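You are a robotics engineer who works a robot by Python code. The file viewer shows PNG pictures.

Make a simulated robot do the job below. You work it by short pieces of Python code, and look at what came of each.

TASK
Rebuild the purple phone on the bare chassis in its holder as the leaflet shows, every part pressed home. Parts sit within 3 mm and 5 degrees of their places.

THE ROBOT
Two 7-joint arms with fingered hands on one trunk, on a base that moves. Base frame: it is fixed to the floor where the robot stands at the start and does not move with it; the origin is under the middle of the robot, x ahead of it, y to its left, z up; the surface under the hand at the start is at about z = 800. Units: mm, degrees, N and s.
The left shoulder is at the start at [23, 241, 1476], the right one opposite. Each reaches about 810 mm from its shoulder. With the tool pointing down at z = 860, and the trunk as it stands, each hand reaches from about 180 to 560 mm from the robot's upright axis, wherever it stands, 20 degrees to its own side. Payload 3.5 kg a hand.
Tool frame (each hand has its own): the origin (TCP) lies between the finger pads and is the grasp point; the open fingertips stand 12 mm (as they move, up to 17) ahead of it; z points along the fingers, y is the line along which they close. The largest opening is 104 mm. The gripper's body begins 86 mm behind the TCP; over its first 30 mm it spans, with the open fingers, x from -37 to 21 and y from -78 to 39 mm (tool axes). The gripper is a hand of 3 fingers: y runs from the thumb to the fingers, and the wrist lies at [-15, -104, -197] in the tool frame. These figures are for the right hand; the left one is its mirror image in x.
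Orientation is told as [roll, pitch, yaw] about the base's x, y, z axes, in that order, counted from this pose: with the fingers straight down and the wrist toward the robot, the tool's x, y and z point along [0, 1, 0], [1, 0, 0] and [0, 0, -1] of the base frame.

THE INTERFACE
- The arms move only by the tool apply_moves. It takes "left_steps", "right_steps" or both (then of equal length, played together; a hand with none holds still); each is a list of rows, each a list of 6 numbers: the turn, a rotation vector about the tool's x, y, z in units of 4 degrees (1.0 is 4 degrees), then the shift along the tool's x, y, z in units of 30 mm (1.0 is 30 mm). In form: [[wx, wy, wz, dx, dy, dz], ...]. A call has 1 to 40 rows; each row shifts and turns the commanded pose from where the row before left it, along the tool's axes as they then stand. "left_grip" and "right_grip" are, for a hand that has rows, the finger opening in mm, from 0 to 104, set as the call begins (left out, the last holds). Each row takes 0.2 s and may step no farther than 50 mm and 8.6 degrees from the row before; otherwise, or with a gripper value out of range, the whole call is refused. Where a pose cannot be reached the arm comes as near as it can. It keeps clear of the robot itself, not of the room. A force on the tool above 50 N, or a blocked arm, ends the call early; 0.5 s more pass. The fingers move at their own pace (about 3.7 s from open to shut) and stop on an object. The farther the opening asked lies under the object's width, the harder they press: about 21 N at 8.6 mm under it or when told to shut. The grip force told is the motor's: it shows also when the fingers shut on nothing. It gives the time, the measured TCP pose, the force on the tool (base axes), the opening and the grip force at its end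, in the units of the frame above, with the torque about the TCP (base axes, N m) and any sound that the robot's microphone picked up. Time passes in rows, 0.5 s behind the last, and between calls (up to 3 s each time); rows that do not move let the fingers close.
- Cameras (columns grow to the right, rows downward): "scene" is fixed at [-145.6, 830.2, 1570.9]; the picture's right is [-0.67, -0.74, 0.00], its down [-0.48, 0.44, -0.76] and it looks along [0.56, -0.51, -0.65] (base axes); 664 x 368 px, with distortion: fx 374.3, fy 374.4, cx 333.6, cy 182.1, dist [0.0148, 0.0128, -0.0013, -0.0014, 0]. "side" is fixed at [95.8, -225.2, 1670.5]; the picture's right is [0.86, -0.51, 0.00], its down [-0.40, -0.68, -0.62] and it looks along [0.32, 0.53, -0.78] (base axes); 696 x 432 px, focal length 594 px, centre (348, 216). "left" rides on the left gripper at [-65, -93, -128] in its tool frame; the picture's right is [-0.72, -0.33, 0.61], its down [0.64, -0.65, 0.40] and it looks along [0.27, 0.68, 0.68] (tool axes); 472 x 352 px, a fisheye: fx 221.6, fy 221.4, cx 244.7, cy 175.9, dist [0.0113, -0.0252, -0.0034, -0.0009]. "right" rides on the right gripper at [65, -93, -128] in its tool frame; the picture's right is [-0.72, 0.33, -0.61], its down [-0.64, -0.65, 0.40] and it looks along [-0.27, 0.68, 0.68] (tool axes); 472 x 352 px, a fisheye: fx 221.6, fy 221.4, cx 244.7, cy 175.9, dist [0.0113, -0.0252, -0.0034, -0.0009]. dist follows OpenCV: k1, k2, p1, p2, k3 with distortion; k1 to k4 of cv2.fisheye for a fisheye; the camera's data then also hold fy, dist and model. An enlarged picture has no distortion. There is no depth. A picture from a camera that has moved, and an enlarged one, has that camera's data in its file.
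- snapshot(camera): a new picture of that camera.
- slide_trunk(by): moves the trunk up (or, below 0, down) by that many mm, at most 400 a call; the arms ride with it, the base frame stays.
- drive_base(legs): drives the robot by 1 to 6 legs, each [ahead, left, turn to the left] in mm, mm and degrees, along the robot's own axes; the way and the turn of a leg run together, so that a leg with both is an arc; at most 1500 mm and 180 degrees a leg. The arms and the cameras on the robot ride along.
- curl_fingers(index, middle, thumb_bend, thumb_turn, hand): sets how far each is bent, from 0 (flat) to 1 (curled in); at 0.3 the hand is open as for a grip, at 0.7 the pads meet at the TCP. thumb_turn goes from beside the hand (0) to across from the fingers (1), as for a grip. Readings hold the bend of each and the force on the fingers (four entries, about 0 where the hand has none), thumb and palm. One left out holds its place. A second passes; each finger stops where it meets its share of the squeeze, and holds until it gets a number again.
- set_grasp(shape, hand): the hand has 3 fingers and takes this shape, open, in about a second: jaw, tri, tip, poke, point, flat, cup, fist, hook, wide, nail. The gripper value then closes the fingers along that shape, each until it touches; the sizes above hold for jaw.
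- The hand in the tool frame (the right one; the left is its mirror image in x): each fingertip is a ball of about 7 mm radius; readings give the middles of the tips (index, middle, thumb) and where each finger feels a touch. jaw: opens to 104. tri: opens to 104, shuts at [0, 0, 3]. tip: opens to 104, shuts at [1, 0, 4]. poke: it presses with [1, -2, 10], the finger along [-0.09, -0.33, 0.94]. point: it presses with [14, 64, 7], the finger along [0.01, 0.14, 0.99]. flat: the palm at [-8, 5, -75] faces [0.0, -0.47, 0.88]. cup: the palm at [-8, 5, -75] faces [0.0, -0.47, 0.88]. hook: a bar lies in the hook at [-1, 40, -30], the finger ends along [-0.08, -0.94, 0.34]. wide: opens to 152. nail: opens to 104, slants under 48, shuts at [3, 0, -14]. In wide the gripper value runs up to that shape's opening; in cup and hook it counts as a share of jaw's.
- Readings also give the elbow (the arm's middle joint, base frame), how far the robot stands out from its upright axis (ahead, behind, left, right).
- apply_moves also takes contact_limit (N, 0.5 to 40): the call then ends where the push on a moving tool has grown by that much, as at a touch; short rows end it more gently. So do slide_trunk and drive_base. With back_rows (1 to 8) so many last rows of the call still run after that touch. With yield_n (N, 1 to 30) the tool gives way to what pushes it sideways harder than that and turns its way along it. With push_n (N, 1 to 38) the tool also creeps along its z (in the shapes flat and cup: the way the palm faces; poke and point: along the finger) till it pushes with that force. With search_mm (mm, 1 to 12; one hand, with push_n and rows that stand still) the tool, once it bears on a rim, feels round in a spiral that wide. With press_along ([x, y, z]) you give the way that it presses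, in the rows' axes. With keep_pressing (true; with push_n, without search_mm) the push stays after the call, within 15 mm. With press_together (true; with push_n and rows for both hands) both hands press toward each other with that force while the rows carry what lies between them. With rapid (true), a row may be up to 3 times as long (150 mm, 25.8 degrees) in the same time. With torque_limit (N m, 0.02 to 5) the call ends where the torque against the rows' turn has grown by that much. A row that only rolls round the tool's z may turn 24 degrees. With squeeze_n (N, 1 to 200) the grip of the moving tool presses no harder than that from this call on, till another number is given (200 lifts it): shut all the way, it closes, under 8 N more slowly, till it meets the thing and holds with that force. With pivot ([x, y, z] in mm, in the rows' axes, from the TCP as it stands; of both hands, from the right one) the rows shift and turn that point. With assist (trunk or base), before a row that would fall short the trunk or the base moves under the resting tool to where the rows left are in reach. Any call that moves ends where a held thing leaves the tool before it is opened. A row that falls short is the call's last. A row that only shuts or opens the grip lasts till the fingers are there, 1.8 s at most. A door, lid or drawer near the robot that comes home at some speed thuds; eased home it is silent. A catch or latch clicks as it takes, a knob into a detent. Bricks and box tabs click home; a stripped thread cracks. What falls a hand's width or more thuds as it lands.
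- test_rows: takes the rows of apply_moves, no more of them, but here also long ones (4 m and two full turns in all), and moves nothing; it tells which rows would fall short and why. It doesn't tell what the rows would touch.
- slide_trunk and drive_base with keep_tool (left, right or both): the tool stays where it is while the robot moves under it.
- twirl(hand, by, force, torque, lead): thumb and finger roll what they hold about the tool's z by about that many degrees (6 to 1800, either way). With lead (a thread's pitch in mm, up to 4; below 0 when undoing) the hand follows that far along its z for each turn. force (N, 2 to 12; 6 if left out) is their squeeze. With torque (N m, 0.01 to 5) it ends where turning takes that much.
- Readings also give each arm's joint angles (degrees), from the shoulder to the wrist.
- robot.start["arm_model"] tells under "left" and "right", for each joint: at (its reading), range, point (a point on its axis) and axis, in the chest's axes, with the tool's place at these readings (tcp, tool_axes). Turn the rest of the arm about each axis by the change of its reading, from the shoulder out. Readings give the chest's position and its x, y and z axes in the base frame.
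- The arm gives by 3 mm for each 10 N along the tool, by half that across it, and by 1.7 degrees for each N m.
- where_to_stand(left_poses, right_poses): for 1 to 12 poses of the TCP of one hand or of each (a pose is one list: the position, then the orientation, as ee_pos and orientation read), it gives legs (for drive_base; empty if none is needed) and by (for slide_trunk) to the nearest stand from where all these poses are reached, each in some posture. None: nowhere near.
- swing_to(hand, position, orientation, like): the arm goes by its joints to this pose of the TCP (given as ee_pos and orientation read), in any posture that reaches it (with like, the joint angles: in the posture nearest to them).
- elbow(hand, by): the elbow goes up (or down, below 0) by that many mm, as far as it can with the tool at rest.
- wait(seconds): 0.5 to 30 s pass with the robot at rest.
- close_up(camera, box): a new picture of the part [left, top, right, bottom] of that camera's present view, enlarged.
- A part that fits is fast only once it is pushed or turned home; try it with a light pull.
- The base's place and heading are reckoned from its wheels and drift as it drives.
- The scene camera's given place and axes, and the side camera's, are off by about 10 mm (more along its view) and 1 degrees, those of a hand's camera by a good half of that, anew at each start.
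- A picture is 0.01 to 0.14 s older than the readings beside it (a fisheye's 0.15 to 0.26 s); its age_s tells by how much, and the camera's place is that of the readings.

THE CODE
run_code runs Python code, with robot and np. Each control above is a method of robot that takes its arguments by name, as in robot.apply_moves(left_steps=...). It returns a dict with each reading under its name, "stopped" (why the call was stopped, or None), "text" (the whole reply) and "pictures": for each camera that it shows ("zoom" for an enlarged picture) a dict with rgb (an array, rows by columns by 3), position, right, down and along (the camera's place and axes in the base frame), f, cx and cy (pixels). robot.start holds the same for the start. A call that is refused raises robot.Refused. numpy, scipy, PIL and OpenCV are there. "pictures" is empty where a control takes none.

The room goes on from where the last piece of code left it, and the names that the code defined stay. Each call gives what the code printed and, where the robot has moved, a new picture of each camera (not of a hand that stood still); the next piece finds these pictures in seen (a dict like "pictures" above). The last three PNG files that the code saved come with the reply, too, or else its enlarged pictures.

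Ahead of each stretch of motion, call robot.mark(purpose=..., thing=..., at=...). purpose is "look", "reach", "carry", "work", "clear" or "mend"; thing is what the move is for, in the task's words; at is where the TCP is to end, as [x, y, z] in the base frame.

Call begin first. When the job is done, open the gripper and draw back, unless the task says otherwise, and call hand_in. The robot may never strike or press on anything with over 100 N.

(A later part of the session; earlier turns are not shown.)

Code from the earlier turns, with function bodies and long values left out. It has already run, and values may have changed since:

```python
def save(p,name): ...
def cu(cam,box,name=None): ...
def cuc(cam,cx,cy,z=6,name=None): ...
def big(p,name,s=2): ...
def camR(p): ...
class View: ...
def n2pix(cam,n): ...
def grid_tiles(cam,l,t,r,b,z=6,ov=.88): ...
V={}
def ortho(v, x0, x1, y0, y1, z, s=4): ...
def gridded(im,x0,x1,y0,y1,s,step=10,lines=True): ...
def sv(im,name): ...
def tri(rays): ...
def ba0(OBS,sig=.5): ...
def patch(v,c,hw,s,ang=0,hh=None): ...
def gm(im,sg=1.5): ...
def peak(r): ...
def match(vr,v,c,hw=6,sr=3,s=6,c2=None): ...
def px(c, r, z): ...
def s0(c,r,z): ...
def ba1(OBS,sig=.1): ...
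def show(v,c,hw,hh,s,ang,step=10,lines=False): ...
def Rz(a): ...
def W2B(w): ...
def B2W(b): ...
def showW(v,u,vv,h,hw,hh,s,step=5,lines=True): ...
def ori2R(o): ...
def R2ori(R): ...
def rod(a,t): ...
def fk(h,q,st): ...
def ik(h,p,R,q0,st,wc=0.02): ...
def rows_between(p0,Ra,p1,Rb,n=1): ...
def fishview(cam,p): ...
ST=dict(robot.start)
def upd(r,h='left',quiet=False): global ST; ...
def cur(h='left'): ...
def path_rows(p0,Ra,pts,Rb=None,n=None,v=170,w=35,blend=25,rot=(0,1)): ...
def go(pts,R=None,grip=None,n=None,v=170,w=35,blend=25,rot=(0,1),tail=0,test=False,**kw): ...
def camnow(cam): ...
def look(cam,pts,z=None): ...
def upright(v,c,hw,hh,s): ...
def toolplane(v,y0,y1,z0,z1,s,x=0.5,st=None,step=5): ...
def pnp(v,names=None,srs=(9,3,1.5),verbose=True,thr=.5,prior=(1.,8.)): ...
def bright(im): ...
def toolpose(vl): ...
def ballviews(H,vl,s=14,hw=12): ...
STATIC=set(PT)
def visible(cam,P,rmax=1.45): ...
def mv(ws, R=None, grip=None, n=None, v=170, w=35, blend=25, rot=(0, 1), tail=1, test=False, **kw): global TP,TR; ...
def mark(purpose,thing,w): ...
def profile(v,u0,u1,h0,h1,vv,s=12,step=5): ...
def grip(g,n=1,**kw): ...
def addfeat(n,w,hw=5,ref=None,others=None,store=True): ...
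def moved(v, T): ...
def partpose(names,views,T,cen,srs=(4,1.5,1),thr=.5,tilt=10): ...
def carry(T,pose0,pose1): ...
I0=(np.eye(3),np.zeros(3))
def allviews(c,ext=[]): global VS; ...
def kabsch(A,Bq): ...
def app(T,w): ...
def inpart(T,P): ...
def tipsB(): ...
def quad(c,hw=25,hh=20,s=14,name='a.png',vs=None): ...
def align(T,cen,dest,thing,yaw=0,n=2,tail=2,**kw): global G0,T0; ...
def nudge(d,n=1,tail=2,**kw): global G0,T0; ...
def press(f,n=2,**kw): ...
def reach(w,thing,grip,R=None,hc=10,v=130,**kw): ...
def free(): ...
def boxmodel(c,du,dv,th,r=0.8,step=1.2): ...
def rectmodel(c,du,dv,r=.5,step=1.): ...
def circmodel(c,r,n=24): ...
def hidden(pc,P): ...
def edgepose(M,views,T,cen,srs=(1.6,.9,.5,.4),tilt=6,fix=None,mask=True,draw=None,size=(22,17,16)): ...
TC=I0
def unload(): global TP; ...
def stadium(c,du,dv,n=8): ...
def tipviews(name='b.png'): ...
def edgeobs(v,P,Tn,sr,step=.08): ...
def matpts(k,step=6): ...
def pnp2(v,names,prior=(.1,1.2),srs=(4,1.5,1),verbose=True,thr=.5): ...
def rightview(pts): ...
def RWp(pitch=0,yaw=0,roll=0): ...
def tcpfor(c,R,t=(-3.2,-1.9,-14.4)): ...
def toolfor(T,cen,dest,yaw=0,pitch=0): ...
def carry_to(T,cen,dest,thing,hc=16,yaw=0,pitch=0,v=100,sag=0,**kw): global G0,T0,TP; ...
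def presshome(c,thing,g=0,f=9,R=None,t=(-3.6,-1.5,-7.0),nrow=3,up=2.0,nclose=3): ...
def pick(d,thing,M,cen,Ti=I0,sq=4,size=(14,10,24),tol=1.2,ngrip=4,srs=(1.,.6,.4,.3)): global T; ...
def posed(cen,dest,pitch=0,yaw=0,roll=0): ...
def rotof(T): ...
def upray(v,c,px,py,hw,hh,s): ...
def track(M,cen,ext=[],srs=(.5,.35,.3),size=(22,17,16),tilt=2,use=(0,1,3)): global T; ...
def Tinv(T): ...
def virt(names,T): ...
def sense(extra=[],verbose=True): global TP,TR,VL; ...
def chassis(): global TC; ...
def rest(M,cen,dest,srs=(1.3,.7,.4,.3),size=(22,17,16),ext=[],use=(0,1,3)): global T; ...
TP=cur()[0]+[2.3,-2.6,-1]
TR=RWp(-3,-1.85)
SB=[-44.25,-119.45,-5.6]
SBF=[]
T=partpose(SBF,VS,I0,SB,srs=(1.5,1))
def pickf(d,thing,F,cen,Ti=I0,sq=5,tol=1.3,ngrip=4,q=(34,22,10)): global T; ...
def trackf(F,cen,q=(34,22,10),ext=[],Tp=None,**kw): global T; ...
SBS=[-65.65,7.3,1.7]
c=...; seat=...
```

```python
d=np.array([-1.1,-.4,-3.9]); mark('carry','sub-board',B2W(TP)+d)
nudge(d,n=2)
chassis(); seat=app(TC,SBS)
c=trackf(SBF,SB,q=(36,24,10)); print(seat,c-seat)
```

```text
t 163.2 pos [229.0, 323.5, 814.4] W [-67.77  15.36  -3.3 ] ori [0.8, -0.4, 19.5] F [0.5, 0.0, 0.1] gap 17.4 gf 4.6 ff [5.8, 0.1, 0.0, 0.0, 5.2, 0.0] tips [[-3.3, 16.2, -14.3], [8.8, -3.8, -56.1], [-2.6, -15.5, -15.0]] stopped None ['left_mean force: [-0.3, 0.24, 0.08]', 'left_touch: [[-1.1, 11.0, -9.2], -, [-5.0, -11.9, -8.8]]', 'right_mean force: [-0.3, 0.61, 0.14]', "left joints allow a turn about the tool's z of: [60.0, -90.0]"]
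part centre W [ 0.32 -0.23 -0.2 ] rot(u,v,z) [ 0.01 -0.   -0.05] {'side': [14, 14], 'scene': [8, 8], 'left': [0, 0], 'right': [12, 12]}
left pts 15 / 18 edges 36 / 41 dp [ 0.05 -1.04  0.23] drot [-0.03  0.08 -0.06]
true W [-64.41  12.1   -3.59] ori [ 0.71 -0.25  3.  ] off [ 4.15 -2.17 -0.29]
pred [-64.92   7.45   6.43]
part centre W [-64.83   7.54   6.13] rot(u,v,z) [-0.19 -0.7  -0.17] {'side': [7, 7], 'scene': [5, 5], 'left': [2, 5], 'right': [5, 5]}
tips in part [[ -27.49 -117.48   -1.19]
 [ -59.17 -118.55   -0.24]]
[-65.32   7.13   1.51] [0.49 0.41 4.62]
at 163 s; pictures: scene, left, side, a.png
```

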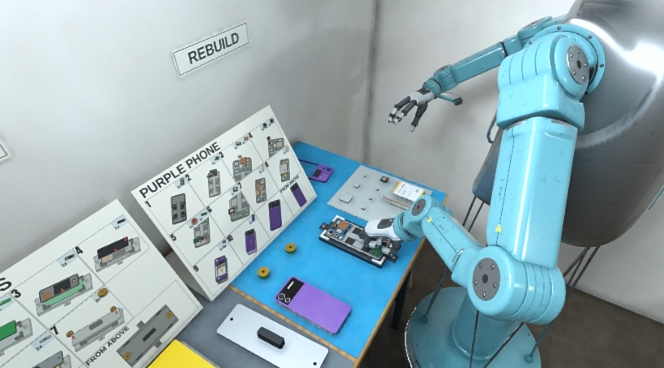

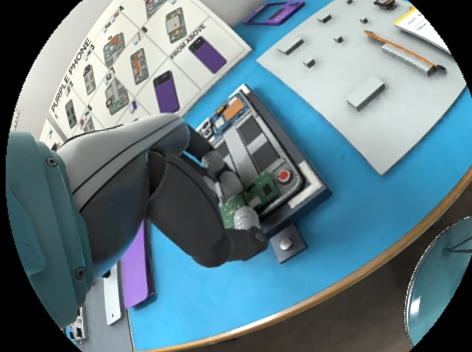

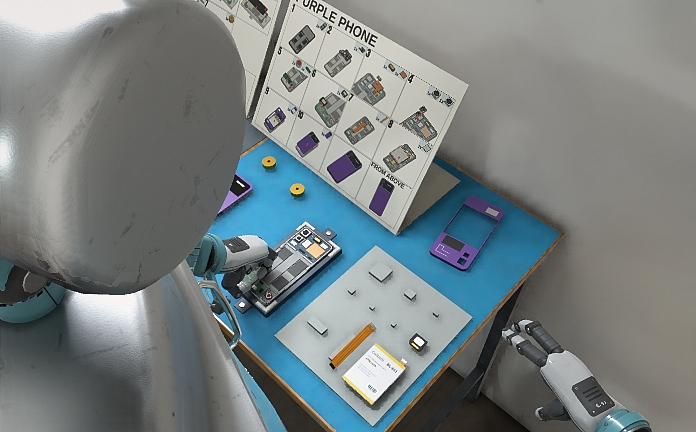

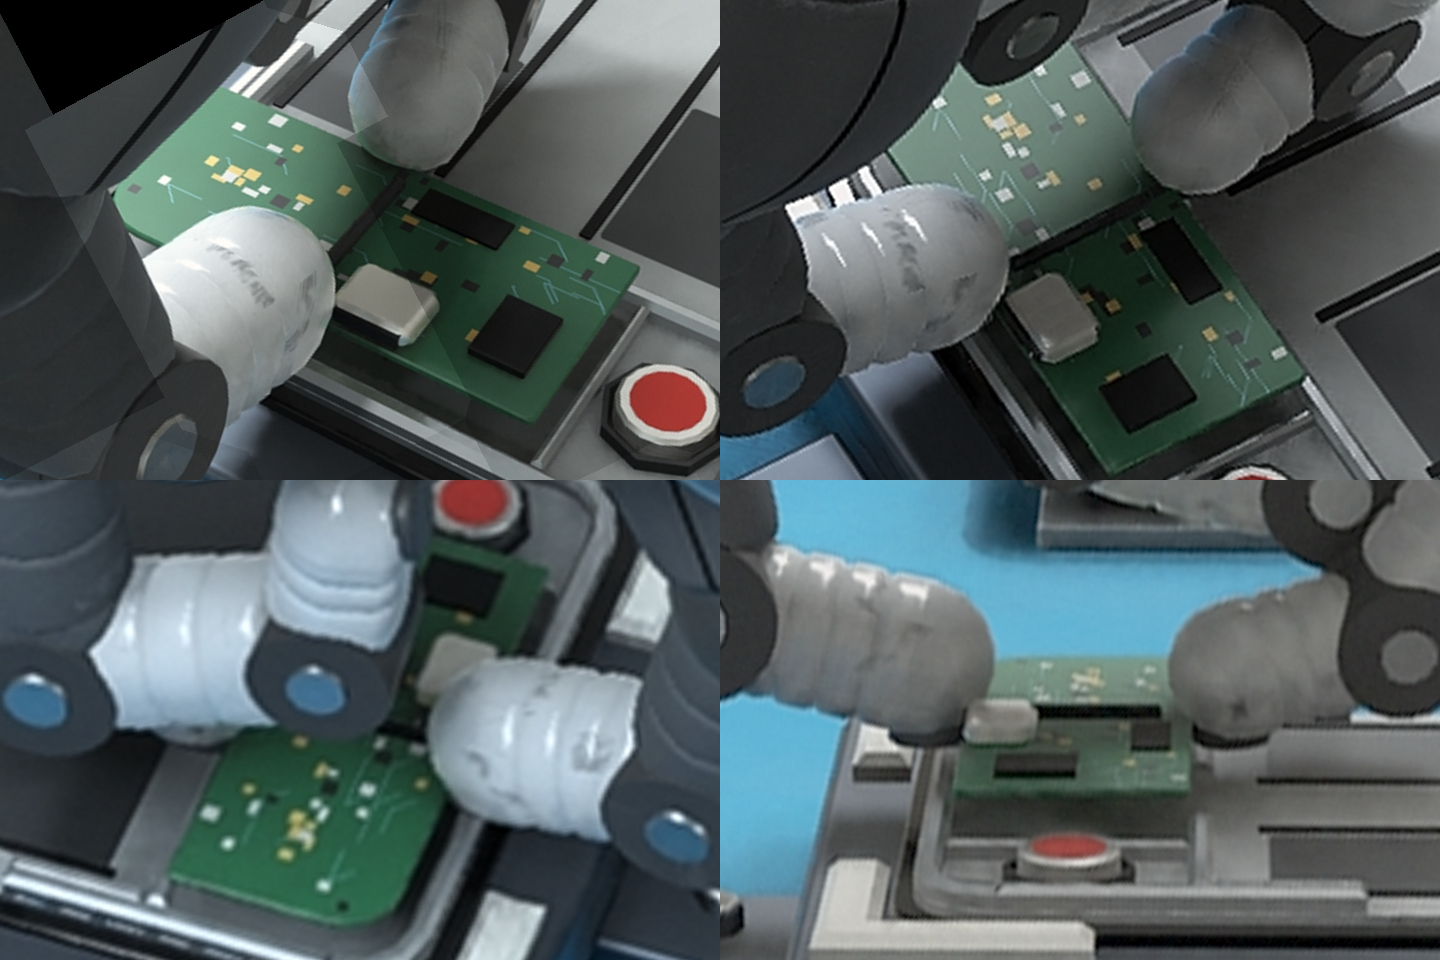

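```python
nudge([-.4,-.3,-1.3],n=1)
chassis(); seat=app(TC,SBS)
c=trackf(SBF,SB,q=(36,24,10)); print(seat,c-seat)
if np.abs((c-seat)[:2]).max()<.65:
    grip(25,1); chassis(); seat=app(TC,SBS); c=trackf(SBF,SB,q=(36,24,10),Tp=posed(SB,seat)); print(c-seat)
```

```text
t 163.9 pos [228.6, 322.2, 811.8] W [-68.52  14.23  -5.9 ] ori [0.8, -0.3, 19.5] F [-0.5, -0.3, -0.2] gap 17.4 gf 4.7 ff [5.9, 0.1, 0.0, 0.0, 5.2, 0.0] tips [[-3.3, 16.2, -14.3], [8.8, -3.8, -56.1], [-2.6, -15.5, -15.0]] stopped None ['left_mean force: [0.22, -0.32, 0.49]', 'left_touch: [[-0.9, 10.3, -9.2], -, [-5.4, -12.5, -9.2]]', 'right_mean force: [0.23, 0.17, -0.39]', "left joints allow a turn about the tool's z of: [60.0, -90.0]"]
part centre W [ 0.34 -0.25 -0.18] rot(u,v,z) [ 0.01 -0.   -0.05] {'side': [13, 13], 'scene': [8, 8], 'left': [0, 0], 'right': [11, 11]}
left pts 17 / 19 edges 33 / 40 dp [-1.04 -1.53  0.27] drot [-0.03  0.08 -0.01]
true W [-65.21  11.68  -5.93] ori [ 0.73 -0.26  3.08] off [ 3.91 -1.5  -0.02]
pred [-65.62   7.11   3.79]
part centre W [-65.68   7.12   3.92] rot(u,v,z) [ 0.07 -0.74 -0.14] {'side': [7, 7], 'scene': [5, 5], 'left': [5, 5], 'right': [4, 4]}
tips in part [[ -27.43 -117.46   -1.33]
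 [ -59.11 -118.55   -0.36]]
[-65.31   7.12   1.52] [-0.37  0.01  2.4 ]
t 165.2 pos [228.6, 322.2, 811.9] W [-68.52  14.23  -5.8 ] ori [0.8, -0.3, 19.5] F [-0.9, -0.2, 0.9] gap 24.4 gf 0.0 ff [0.0, 0.0, 0.1, 0.0, 0.0, 0.0] tips [[-2.3, 19.5, -14.3], [8.8, -3.7, -49.0], [-2.0, -19.8, -15.1]] stopped None ['left_mean force: [-0.37, -0.17, 0.14]', 'right_mean force: [0.09, -0.15, 0.05]', "left joints allow a turn about the tool's z of: [60.0, -90.0]"]
part centre W [ 0.3  -0.24 -0.19] rot(u,v,z) [ 0.01 -0.   -0.06] {'side': [12, 13], 'scene': [8, 8], 'left': [0, 0], 'right': [11, 11]}
left pts 17 / 19 edges 34 / 40 dp [-1.03 -1.41  0.24] drot [-0.06  0.08 -0.02]
true W [-65.24  11.69  -5.91] ori [ 0.71 -0.24  3.04] off [ 3.88 -1.5  -0.11]
pred [-65.34   7.13   1.51]
part centre W [-65.48   7.49   1.69] rot(u,v,z) [-0.08  0.02 -0.5 ] {'side': [6, 6], 'scene': [5, 5], 'left': [7, 7], 'right': [0, 0]}
tips in part [[ -24.49 -116.53    1.16]
 [ -63.74 -118.67    1.78]]
[-0.13  0.36  0.18]
at 165 s; pictures: scene, left, side, a.png
```

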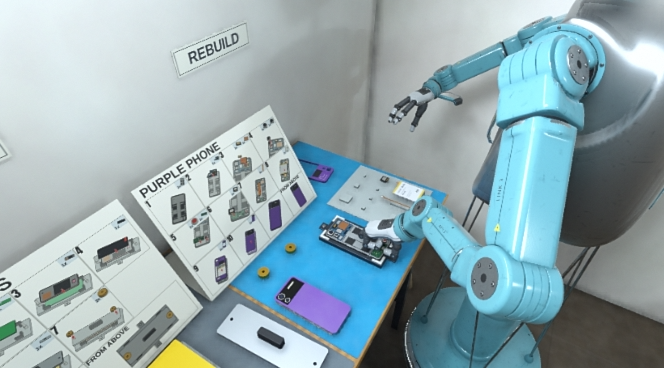

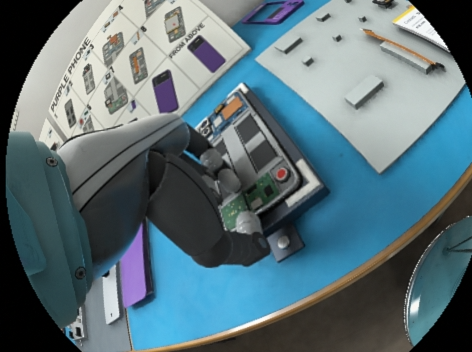

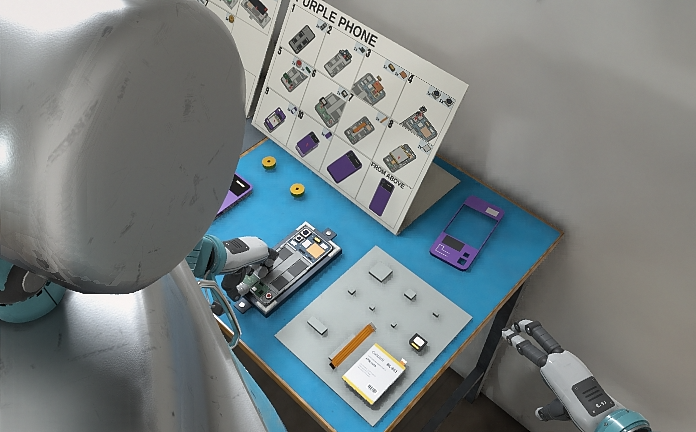

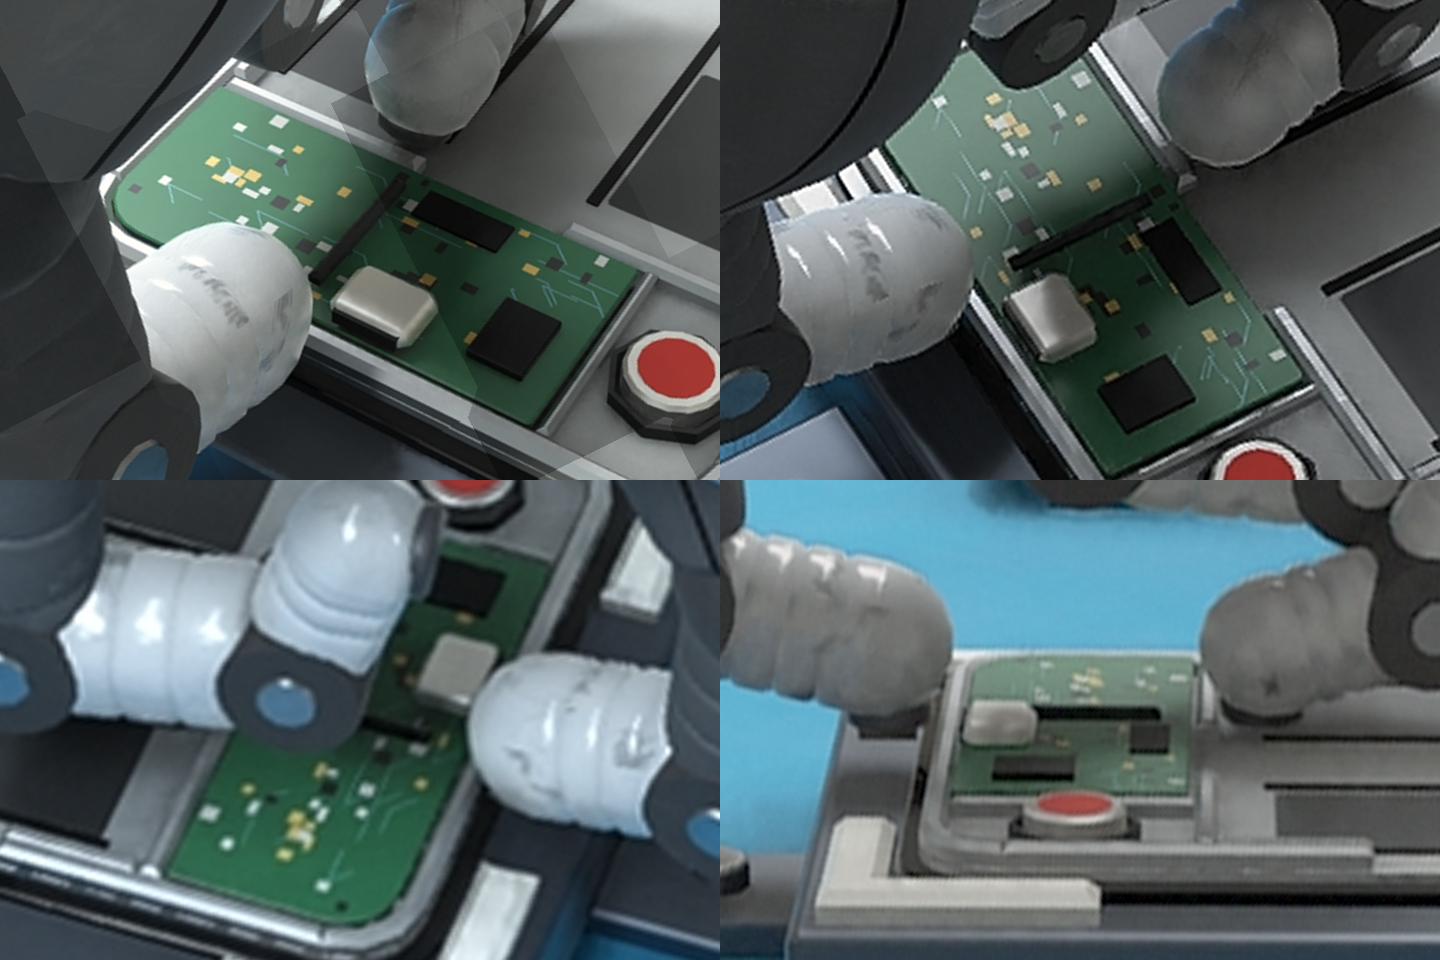

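```python
r=presshome([c[0],c[1]+.3,4.4],'sub-board',R=RWp(-3,2),t=(-3.2,-1.5,-7.0),up=1.8,nrow=4)
```

```text
t 166.0 pos [230.3, 322.3, 816.1] W [-66.87  13.84  -1.6 ] ori [0.3, -2.8, 18.5] F [0.3, 0.3, 0.5] gap 24.4 gf 0.1 ff [0.1, 0.1, 0.1, 0.0, 0.1, 0.0] tips [[-2.3, 19.5, -14.3], [9.2, -3.7, -48.3], [-2.0, -19.8, -15.1]] stopped None ["left joints allow a turn about the tool's z of: [70.0, -80.0]"]
t 167.7 pos [230.3, 322.2, 816.0] W [-66.89  13.75  -1.7 ] ori [0.3, -2.8, 18.5] F [-0.2, 0.1, 0.9] gap 0.0 gf 2.6 ff [0.0, 0.1, 0.0, 0.1, 0.0, 0.1] tips [[-4.7, 5.0, -13.1], [9.2, -3.7, -48.3], [-2.3, -6.9, -13.4]] stopped None ['left_mean force: [0.05, 0.02, -0.09]', 'right_mean force: [-0.22, 0.06, -0.1]', "left joints allow a turn about the tool's z of: [70.0, -80.0]"]
t 168.9 pos [229.8, 321.4, 811.9] W [-67.6   13.12  -5.8 ] ori [0.3, -3.0, 18.4] F [-0.8, 0.9, 7.9] gap 0.0 gf 2.6 ff [0.0, 0.0, 0.1, 0.0, 9.2, 0.0] tips [[-4.2, 4.3, -13.3], [8.5, -4.0, -52.8], [-1.9, -6.6, -17.5]] stopped None ['left_mean force: [-0.77, -0.03, 4.64]', 'left_touch: [-, -, [-5.7, -6.5, -11.1]]', 'right_mean force: [0.06, -0.01, 0.28]', "left joints allow a turn about the tool's z of: [70.0, -80.0]", 'heard: snap']
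at 169 s; pictures: scene, left, side
```

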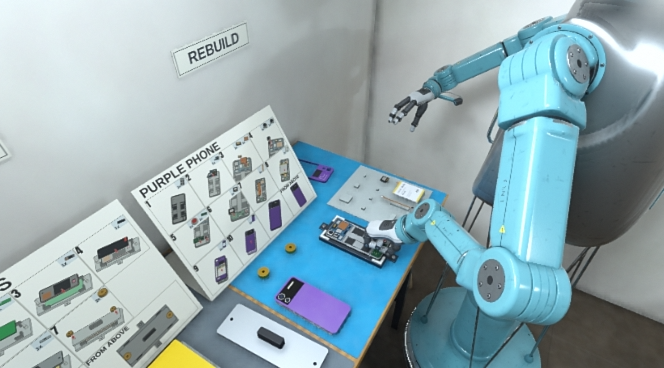

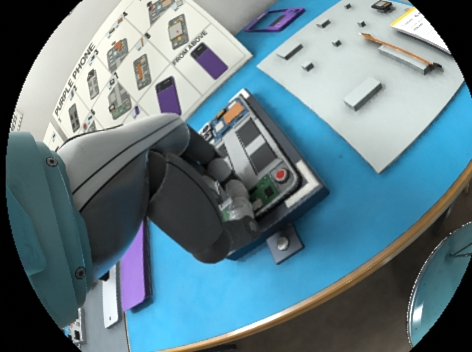

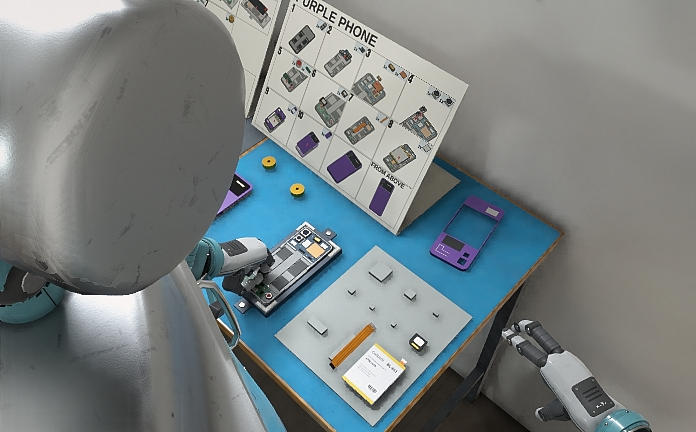

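```python
SP=[42.3,-258.7,-2.93]
P=[W2B(SP)]; vs=[look('side',P),look('scene',P),rightview(P)]
sv(np.hstack([showW(vs[0],SP[0],SP[1],SP[2],16,16,20,5),showW(V['left1'],SP[0],SP[1],SP[2],16,16,20,5)]),'a.png')
sv(np.hstack([upright(v,W2B(SP),20,16,12) for v in vs]),'b.png')
unload()
RS=RWp(-2,-88); a=B2W(TP)
rows=path_rows(TP,TR,[W2B([a[0],a[1],12]),W2B([45,-259,12]),W2B([45,-259,-14])],RS,n=20)+path_rows(W2B([45,-259,-14]),RS,[W2B([45,-259,12]),W2B([-63,20,12]),W2B([-63,20,-6])],RS,n=16)
print(robot.test_rows(left_steps=rows)['text'])
```

```text
every row is in reach
left fingertips at the last pose, as now bent (base frame): [[227.0, 329.0, 826.0], [236.0, 341.0, 865.0], [226.0, 340.0, 829.0]]
at 169 s; pictures: scene, side, a.png, b.png
```

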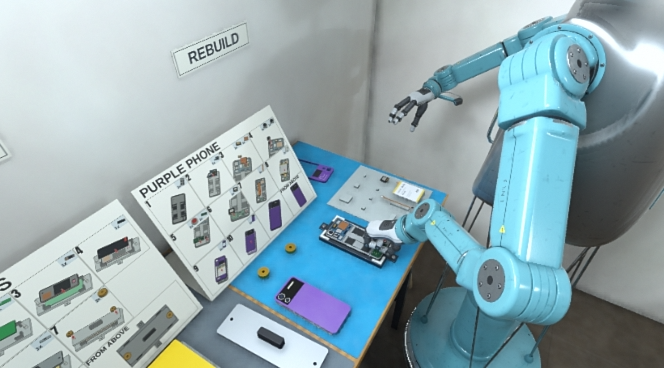

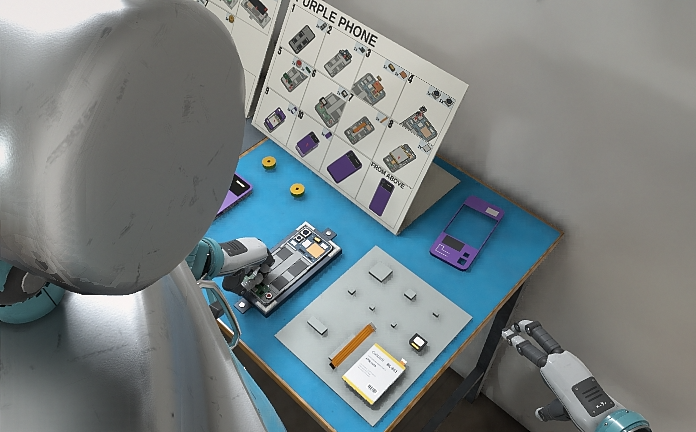

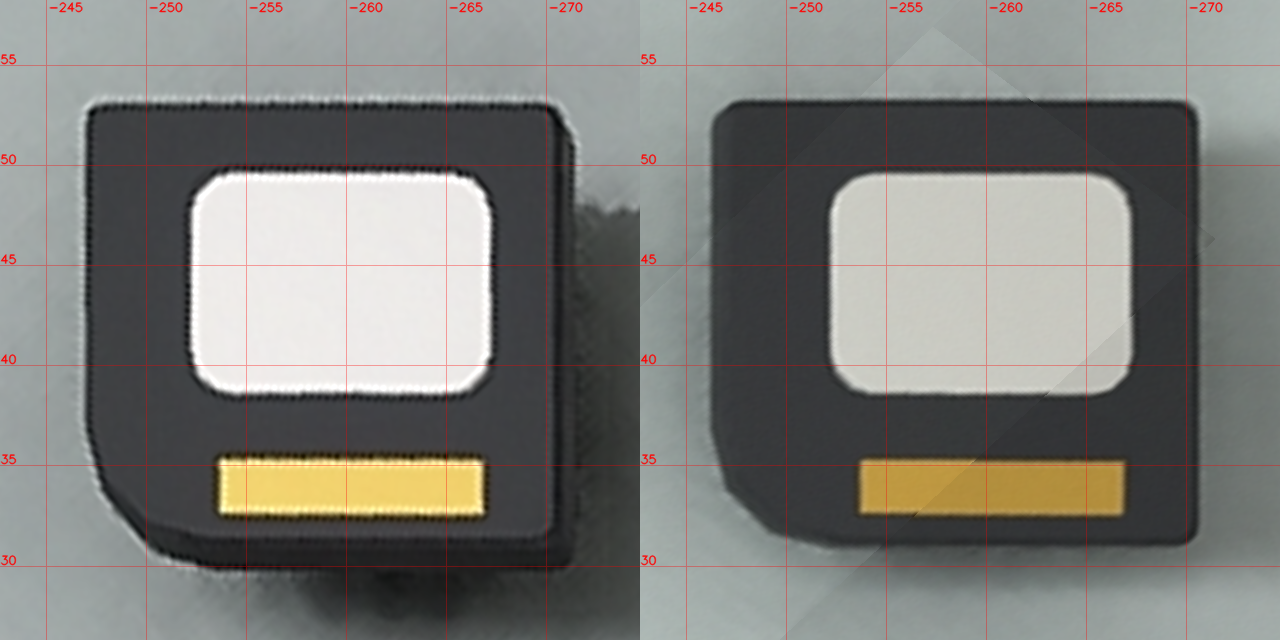

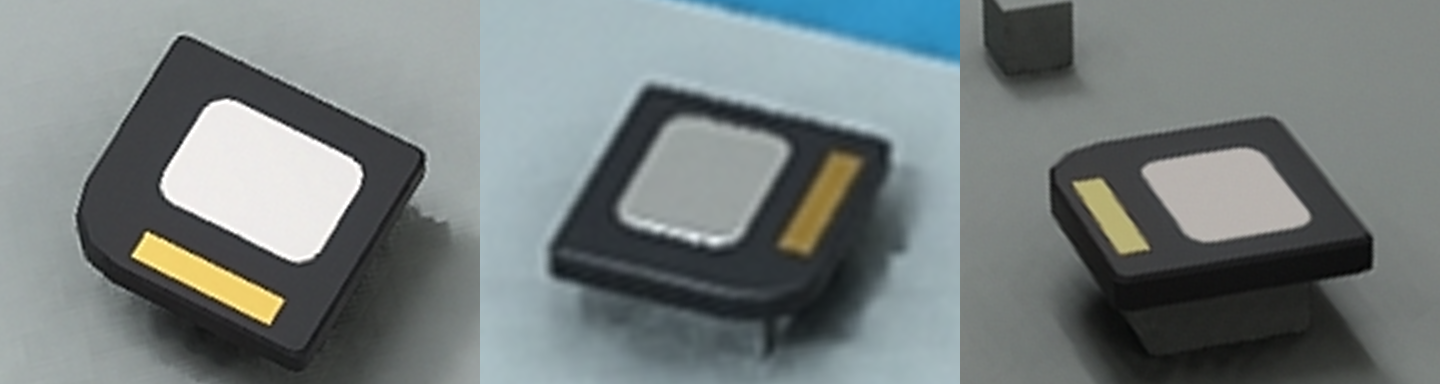

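```python
SP=[42.2,-258.75,-3.0]
SPM=rectmodel([44.1,-259.75,-2.93],11.2,15.1,r=2.5)+rectmodel([33.9,-260.28,-2.93],2.8,13.25,r=.4)+[m for m in boxmodel([42.2,-258.75,-3.2],22,23.7,3.2,r=1,step=2) if not(m[0][0]<37.5 and m[0][1]>-253.5)]
T=edgepose(SPM,vs,I0,SP,srs=(.6,.3),mask=False,draw='b.png',size=(20,16,12))
gS=tcpfor([42.6,SP[1],SP[2]],RS,(-2.9,-.6,-10.6)); print(gS)
reach(gS+[0,0,9],'loudspeaker',29,RS,hc=10,v=150)
allviews(SP); print(B2W(tipsB())); print(gS-B2W(TP))
quad(SP,45,28,8)
```

```text
part centre W [  42.23 -258.76   -2.96] rot(u,v,z) [-0.15  0.32 -0.17] {'side': (93, 96), 'scene': (93, 96), 'right': (91, 96)}
[  45.53 -259.62  -13.57]
t 173.5 pos [413.5, 96.0, 811.9] W [  43.94 -255.41   -5.8 ] ori [-0.1, -2.1, -71.4] F [0.2, 0.0, 0.2] gap 29.5 gf 0.0 ff [0.0, 0.1, 0.1, 0.0, 0.0, 0.0] tips [[-1.7, 21.1, -14.2], [8.7, -4.5, -46.6], [-2.1, -22.0, -16.0]] stopped None ['left_mean force: [-0.25, 0.12, 0.28]', 'right_mean force: [-0.08, -0.42, 0.04]', "left joints allow a turn about the tool's z of: [80.0, 0.0]"]
left pts 6 / 7 edges 47 / 47 dp [0.89 1.95 0.77] drot [ 0.11 -0.08  0.05]
true W [  44.2  -256.85   -5.8 ] ori [ -0.2   -2.04 -87.87] off [ 0.66 -1.31 -0.  ]
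[[  43.32 -277.48    9.15]
 [  52.83 -250.37   40.58]
 [  41.32 -234.39    9.41]]
[ 1.33 -2.76 -7.77]
at 174 s; pictures: scene, left, side, b.png, a.png
```

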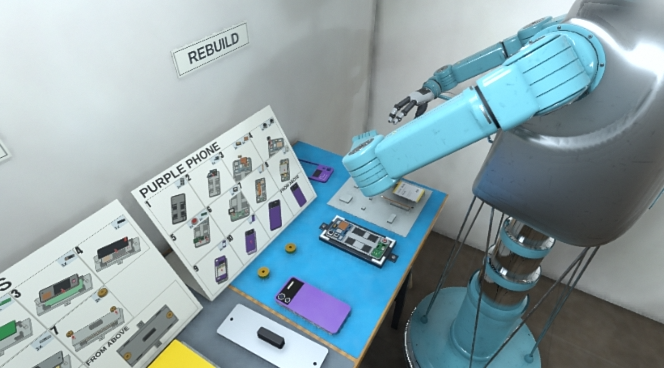

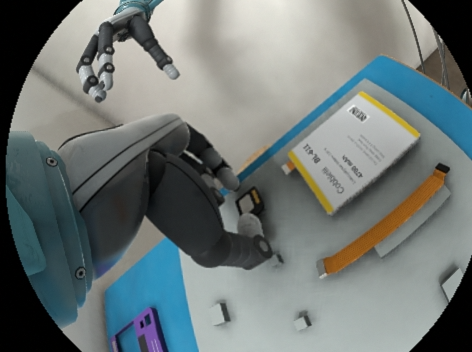

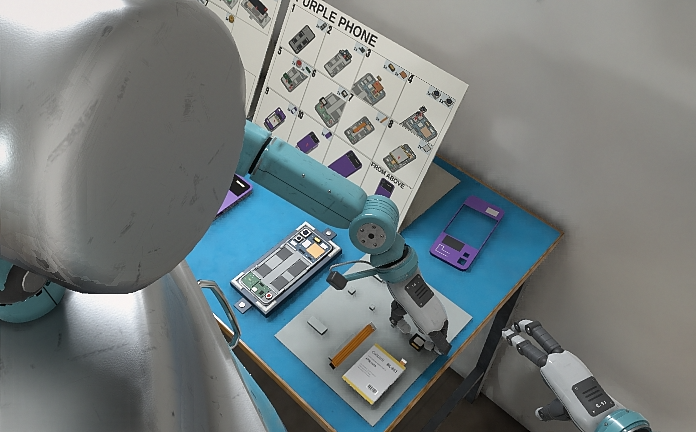

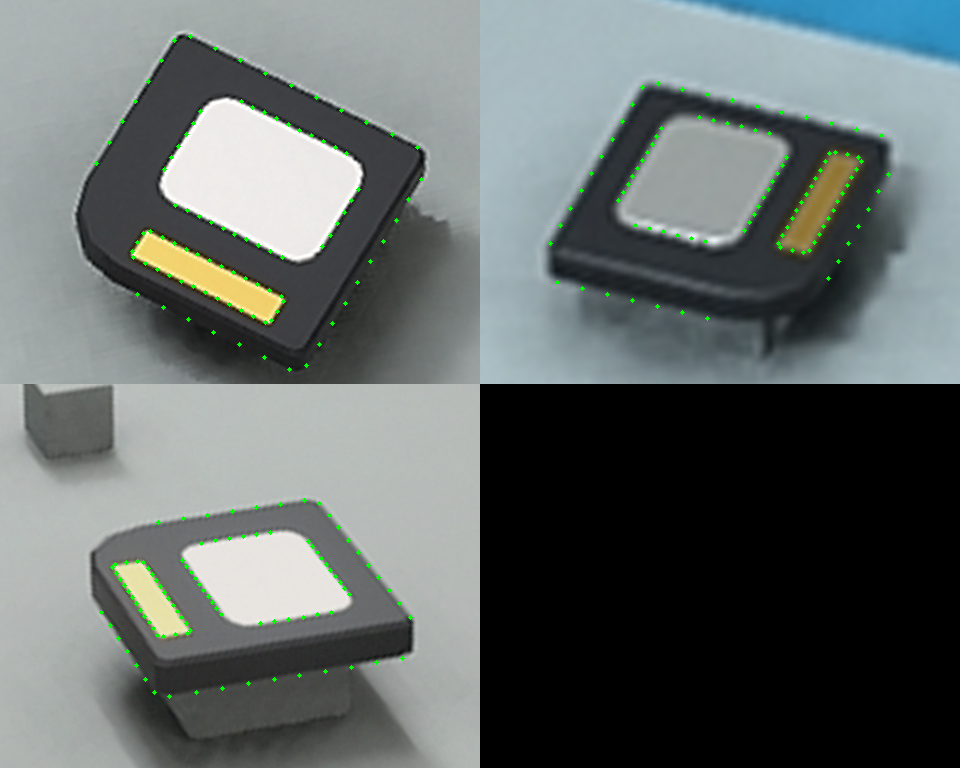

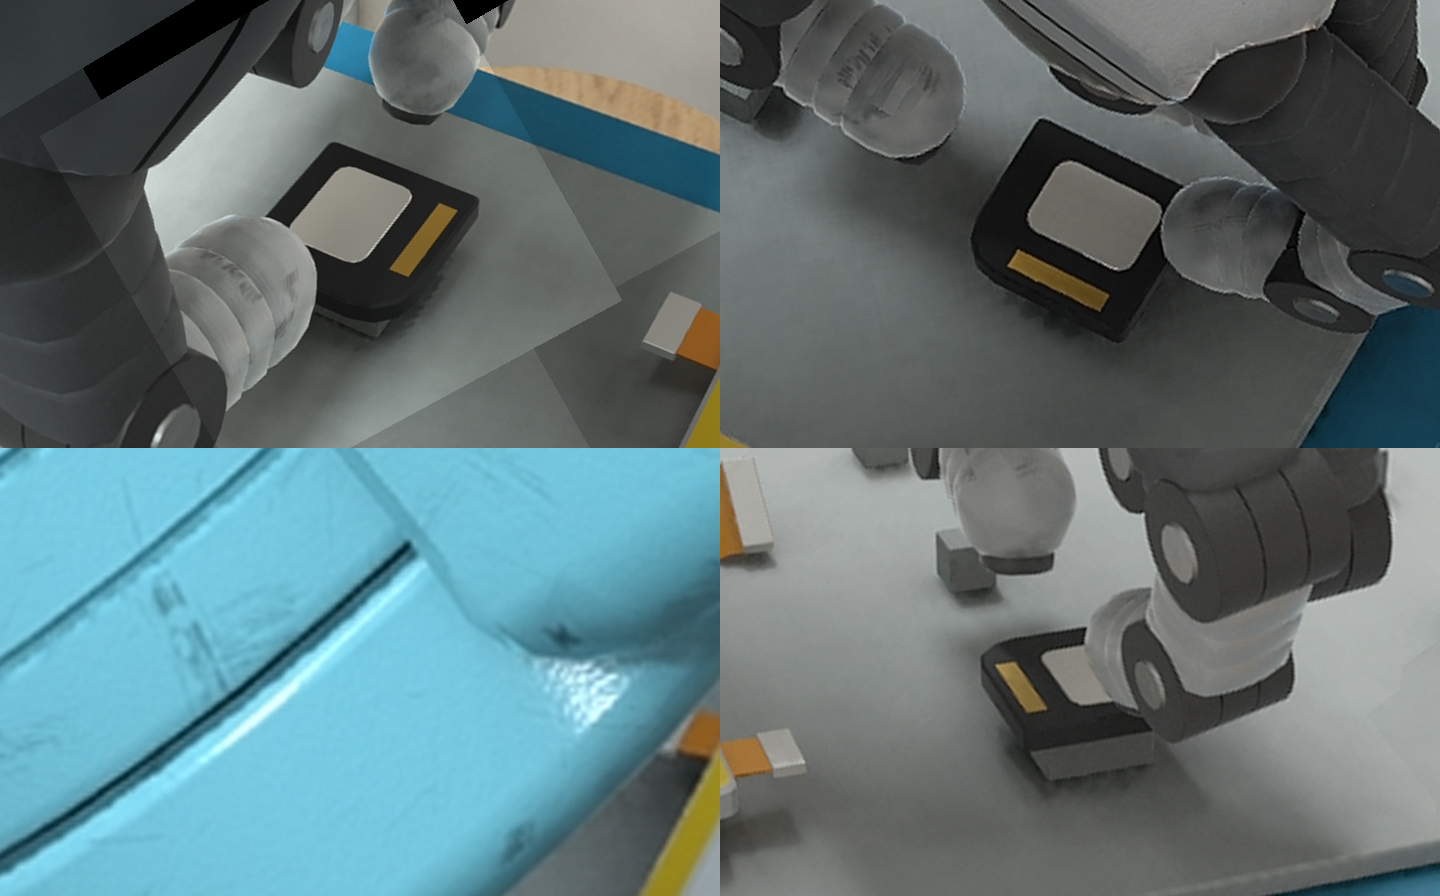

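```python
STATIC.discard('spk')
def pick(d,thing,M,cen,Ti=I0,sq=4,size=(14,10,24),tol=1.2,ngrip=4,srs=(1.6,1.,.6,.3),use=(0,1,3)):
    global T
    w=B2W(TP); d=np.array(d,float); g=w+d
    mark('reach',thing,g)
    mv([w+d*[1,1,.35],g],n=3,blend=3,tail=2)
    sense([W2B(app(Ti,cen))])
    if not(free() and (np.abs(B2W(TP)-g)<tol).all()): print('NOT CLOSED',B2W(TP)-g); return False
    grip(0,ngrip,squeeze_n=sq)
    allviews(app(Ti,cen)); T=edgepose(M,[VS[i] for i in use],Ti,cen,draw='a.png',size=size,srs=srs); print(inpart(T,tipsB())); return True
pick([.7,-2.6,-7.9],'loudspeaker',SPM,SP,sq=5,size=(24,17,14),tol=np.array([2,2,1.0]))
```

```text
t 174.6 pos [413.2, 93.0, 802.9] W [  42.79 -258.2   -14.8 ] ori [0.0, -1.9, -71.4] F [-0.5, -0.6, 0.2] gap 29.5 gf 0.1 ff [0.0, 0.1, 0.1, 0.1, 0.0, 0.0] tips [[-1.7, 21.1, -14.2], [8.7, -4.5, -46.6], [-2.1, -22.0, -16.0]] stopped None ['left_mean force: [0.07, 0.08, -0.2]', 'right_mean force: [-0.02, -0.14, 0.14]', "left joints allow a turn about the tool's z of: [70.0, 0.0]"]
left pts 4 / 5 edges 42 / 42 dp [-0.07  2.79 -0.54] drot [ 0.08 -0.02  0.05]
true W [  44.22 -259.86  -15.47] ori [ -0.25  -1.97 -87.88] off [ 1.85 -1.18 -0.66]
NOT CLOSED [-0.68 -0.41 -1.76]
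at 175 s; pictures: scene, left, side, 3112_zoom.png, 3113_zoom.png, 3114_zoom.png
```

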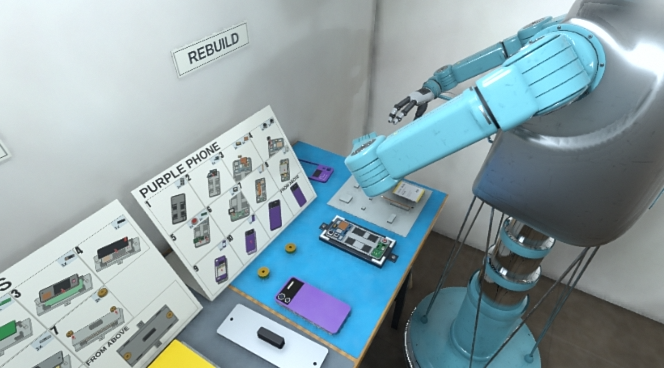

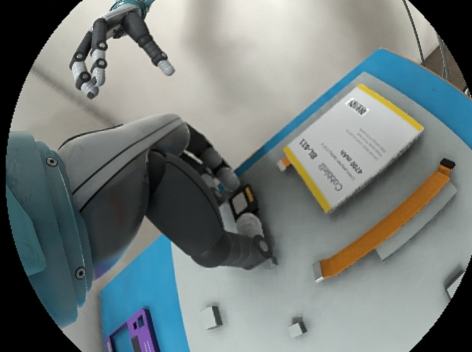

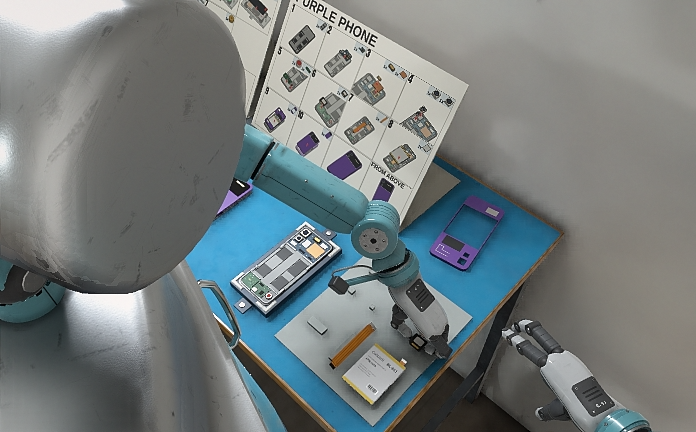

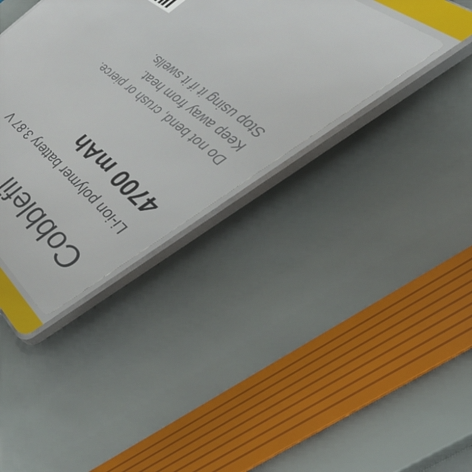

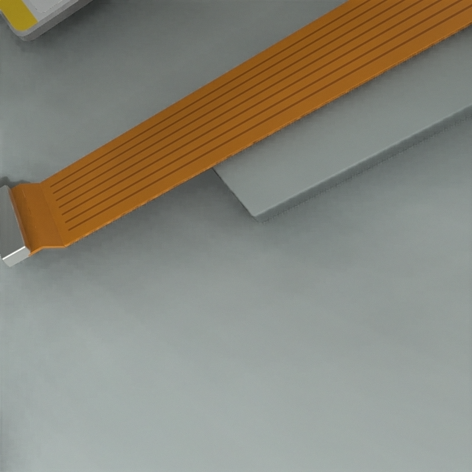

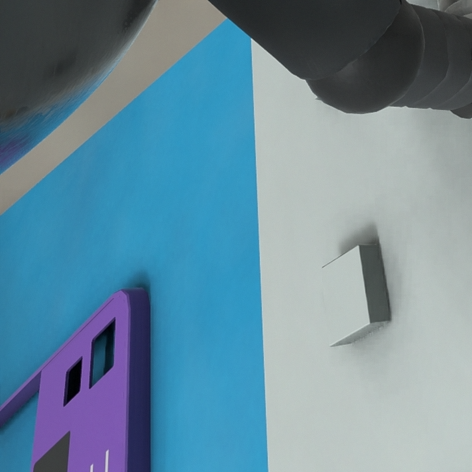

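```python
grip(0,4,squeeze_n=5)
allviews(SP); T=edgepose(SPM,[VS[i] for i in (0,1,3)],I0,SP,draw='a.png',size=(24,17,14),srs=(1.6,1.,.6,.3)); print(inpart(T,tipsB()))
```

```text
t 176.3 pos [415.2, 93.8, 803.0] W [  44.94 -258.    -14.7 ] ori [-0.1, -2.1, -71.5] F [-0.5, 0.8, 1.4] gap 18.9 gf 4.8 ff [6.1, 0.1, 0.0, 0.0, 6.8, 0.0] tips [[-2.8, 16.2, -13.4], [8.5, -3.7, -56.4], [-2.7, -17.4, -15.1]] stopped None ['left_mean force: [-0.13, 0.24, 0.81]', 'left_touch: [[0.0, 10.6, -8.9], -, [-2.6, -13.4, -9.3]]', 'right_mean force: [0.01, 0.11, -0.05]', "left joints allow a turn about the tool's z of: [70.0, 0.0]"]
left pts 4 / 5 edges 45 / 45 dp [ 0.59  1.83 -0.05] drot [ 0.16 -0.06  0.01]
true W [  44.35 -259.94  -14.61] ori [ -0.18  -2.03 -87.89] off [-0.01 -2.02  0.1 ]
part centre W [  42.08 -258.58   -2.95] rot(u,v,z) [-0.04  0.51  0.72] {'left': (73, 78), 'side': (68, 80), 'right': (61, 62)}
[[  42.05 -275.91   -0.7 ]
 [  52.58 -254.26   41.64]
 [  41.33 -242.28   -0.17]]
at 176 s; pictures: scene, left, side, a.png
```

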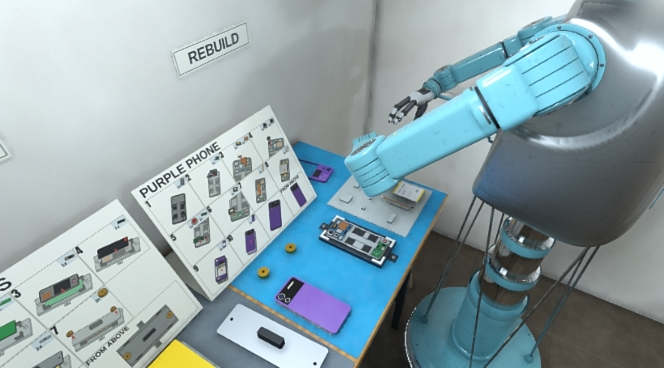

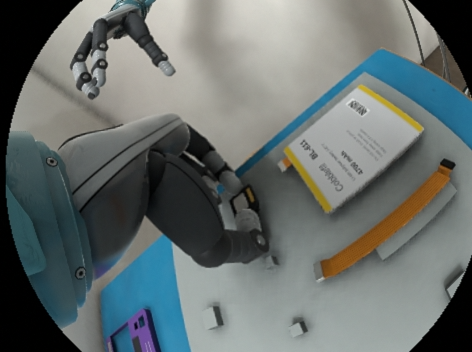

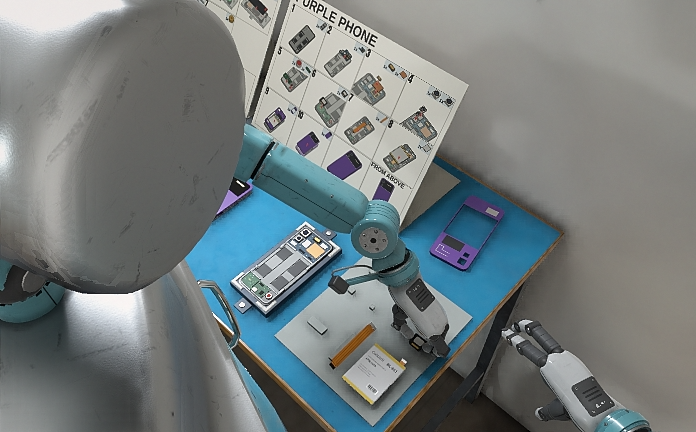

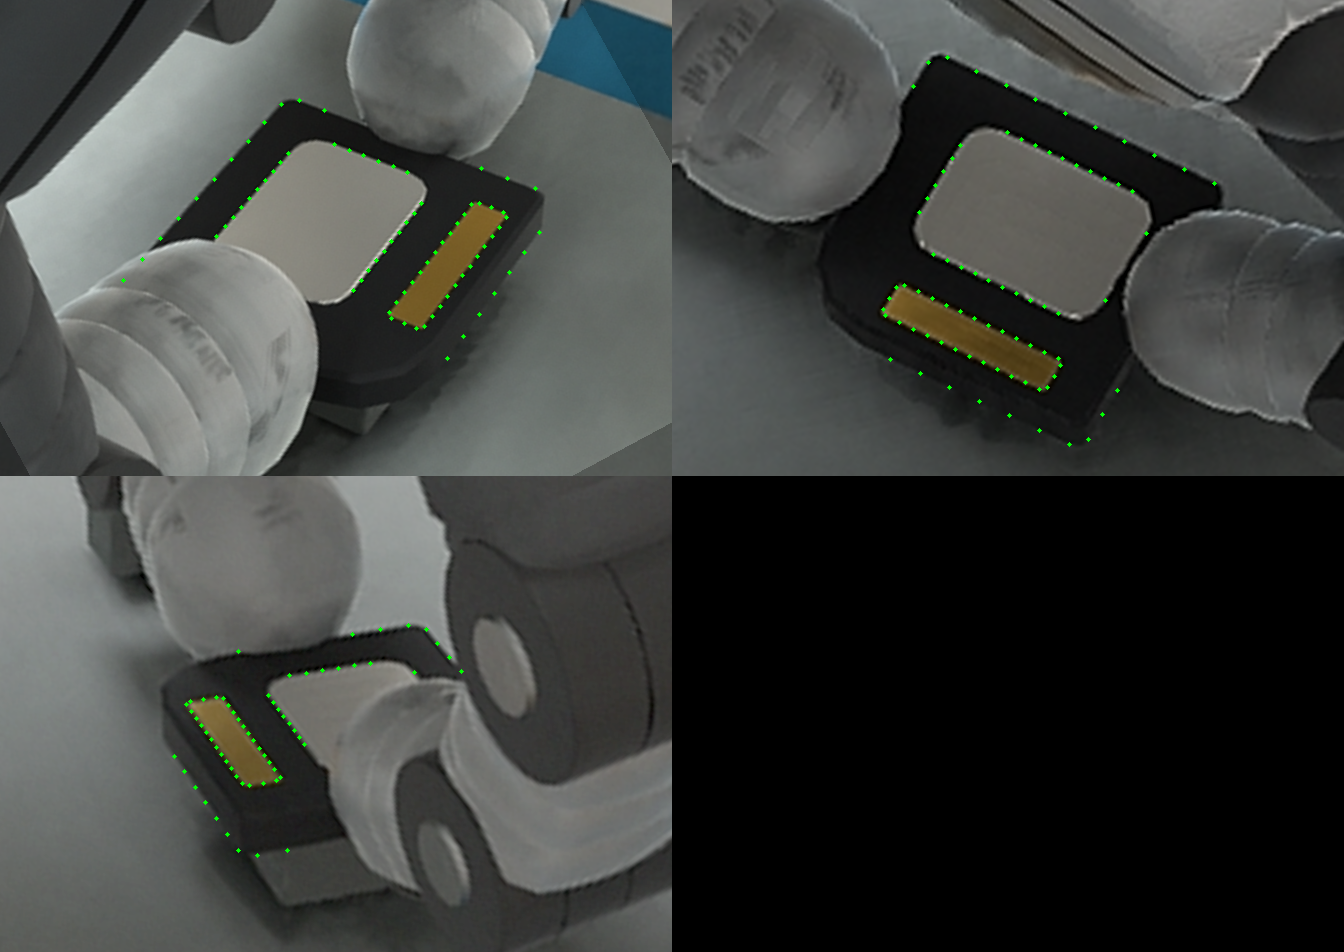

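```python
SPS=[-65.65,20.65,5.1]
seat=app(TC,SPS)
carry_to(T,SP,seat+[0,0,8.5],'loudspeaker',hc=18,v=130)
if ST['stopped'] is None:
    chassis(); seat=app(TC,SPS)
    c=track(SPM,SP,srs=(2,1.2,.6,.3),size=(30,20,12),use=(0,1,3),tilt=8,ext=[[-65,-5,0]]); print('in tool',TR.T@(W2B(c)-TP)); print(seat,c-seat)
    TSB=partpose(SBF,VS,posed(SB,app(TC,[-65.65,7.3,.5])),SB,srs=(1.5,1),tilt=.05)
```

```text
t 180.2 pos [233.3, 330.7, 822.0] W [-61.59  21.03   4.3 ] ori [0.4, -1.8, -72.0] F [-0.1, 0.4, -0.2] gap 18.8 gf 4.9 ff [5.5, 0.0, 0.0, 0.1, 5.8, 0.0] tips [[-2.8, 16.2, -13.4], [8.7, -3.2, -57.2], [-2.7, -17.4, -15.1]] stopped None ['left_mean force: [-0.38, 0.3, -0.08]', 'left_touch: [[0.7, 11.2, -8.5], -, [-0.1, -13.3, -9.4]]', 'right_mean force: [-0.15, 0.43, 0.39]', "left joints allow a turn about the tool's z of: [210.0, -200.0]"]
part centre W [ 0.21 -0.17 -0.29] rot(u,v,z) [ 0.01 -0.   -0.06] {'side': [11, 12], 'scene': [3, 3], 'left': [0, 0], 'right': [13, 13]}
left pts 9 / 11 edges 18 / 18 dp [ 2.48  0.77 -0.79] drot [ 0.05 -0.06 -0.02]
true W [-59.94  17.5    3.5 ] ori [  0.3   -1.81 -88.6 ] off [ 2.59 -2.91 -0.79]
pred [-62.28  18.84  15.15]
part centre W [-62.69  19.07  14.54] rot(u,v,z) [-0.46 -5.12  0.06] {'left': (70, 77), 'side': (51, 77), 'right': (32, 36)}
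in tool [ -2.66  -1.29 -11.1 ]
[-65.42  20.55   4.81] [ 2.73 -1.48  9.74]
part centre W [-65.42   7.07   0.25] rot(u,v,z) [-0.    0.   -0.02] {'side': [1, 1], 'scene': [1, 1], 'left': [2, 2], 'right': [5, 5]}
at 180 s; pictures: scene, left, side, a.png
```

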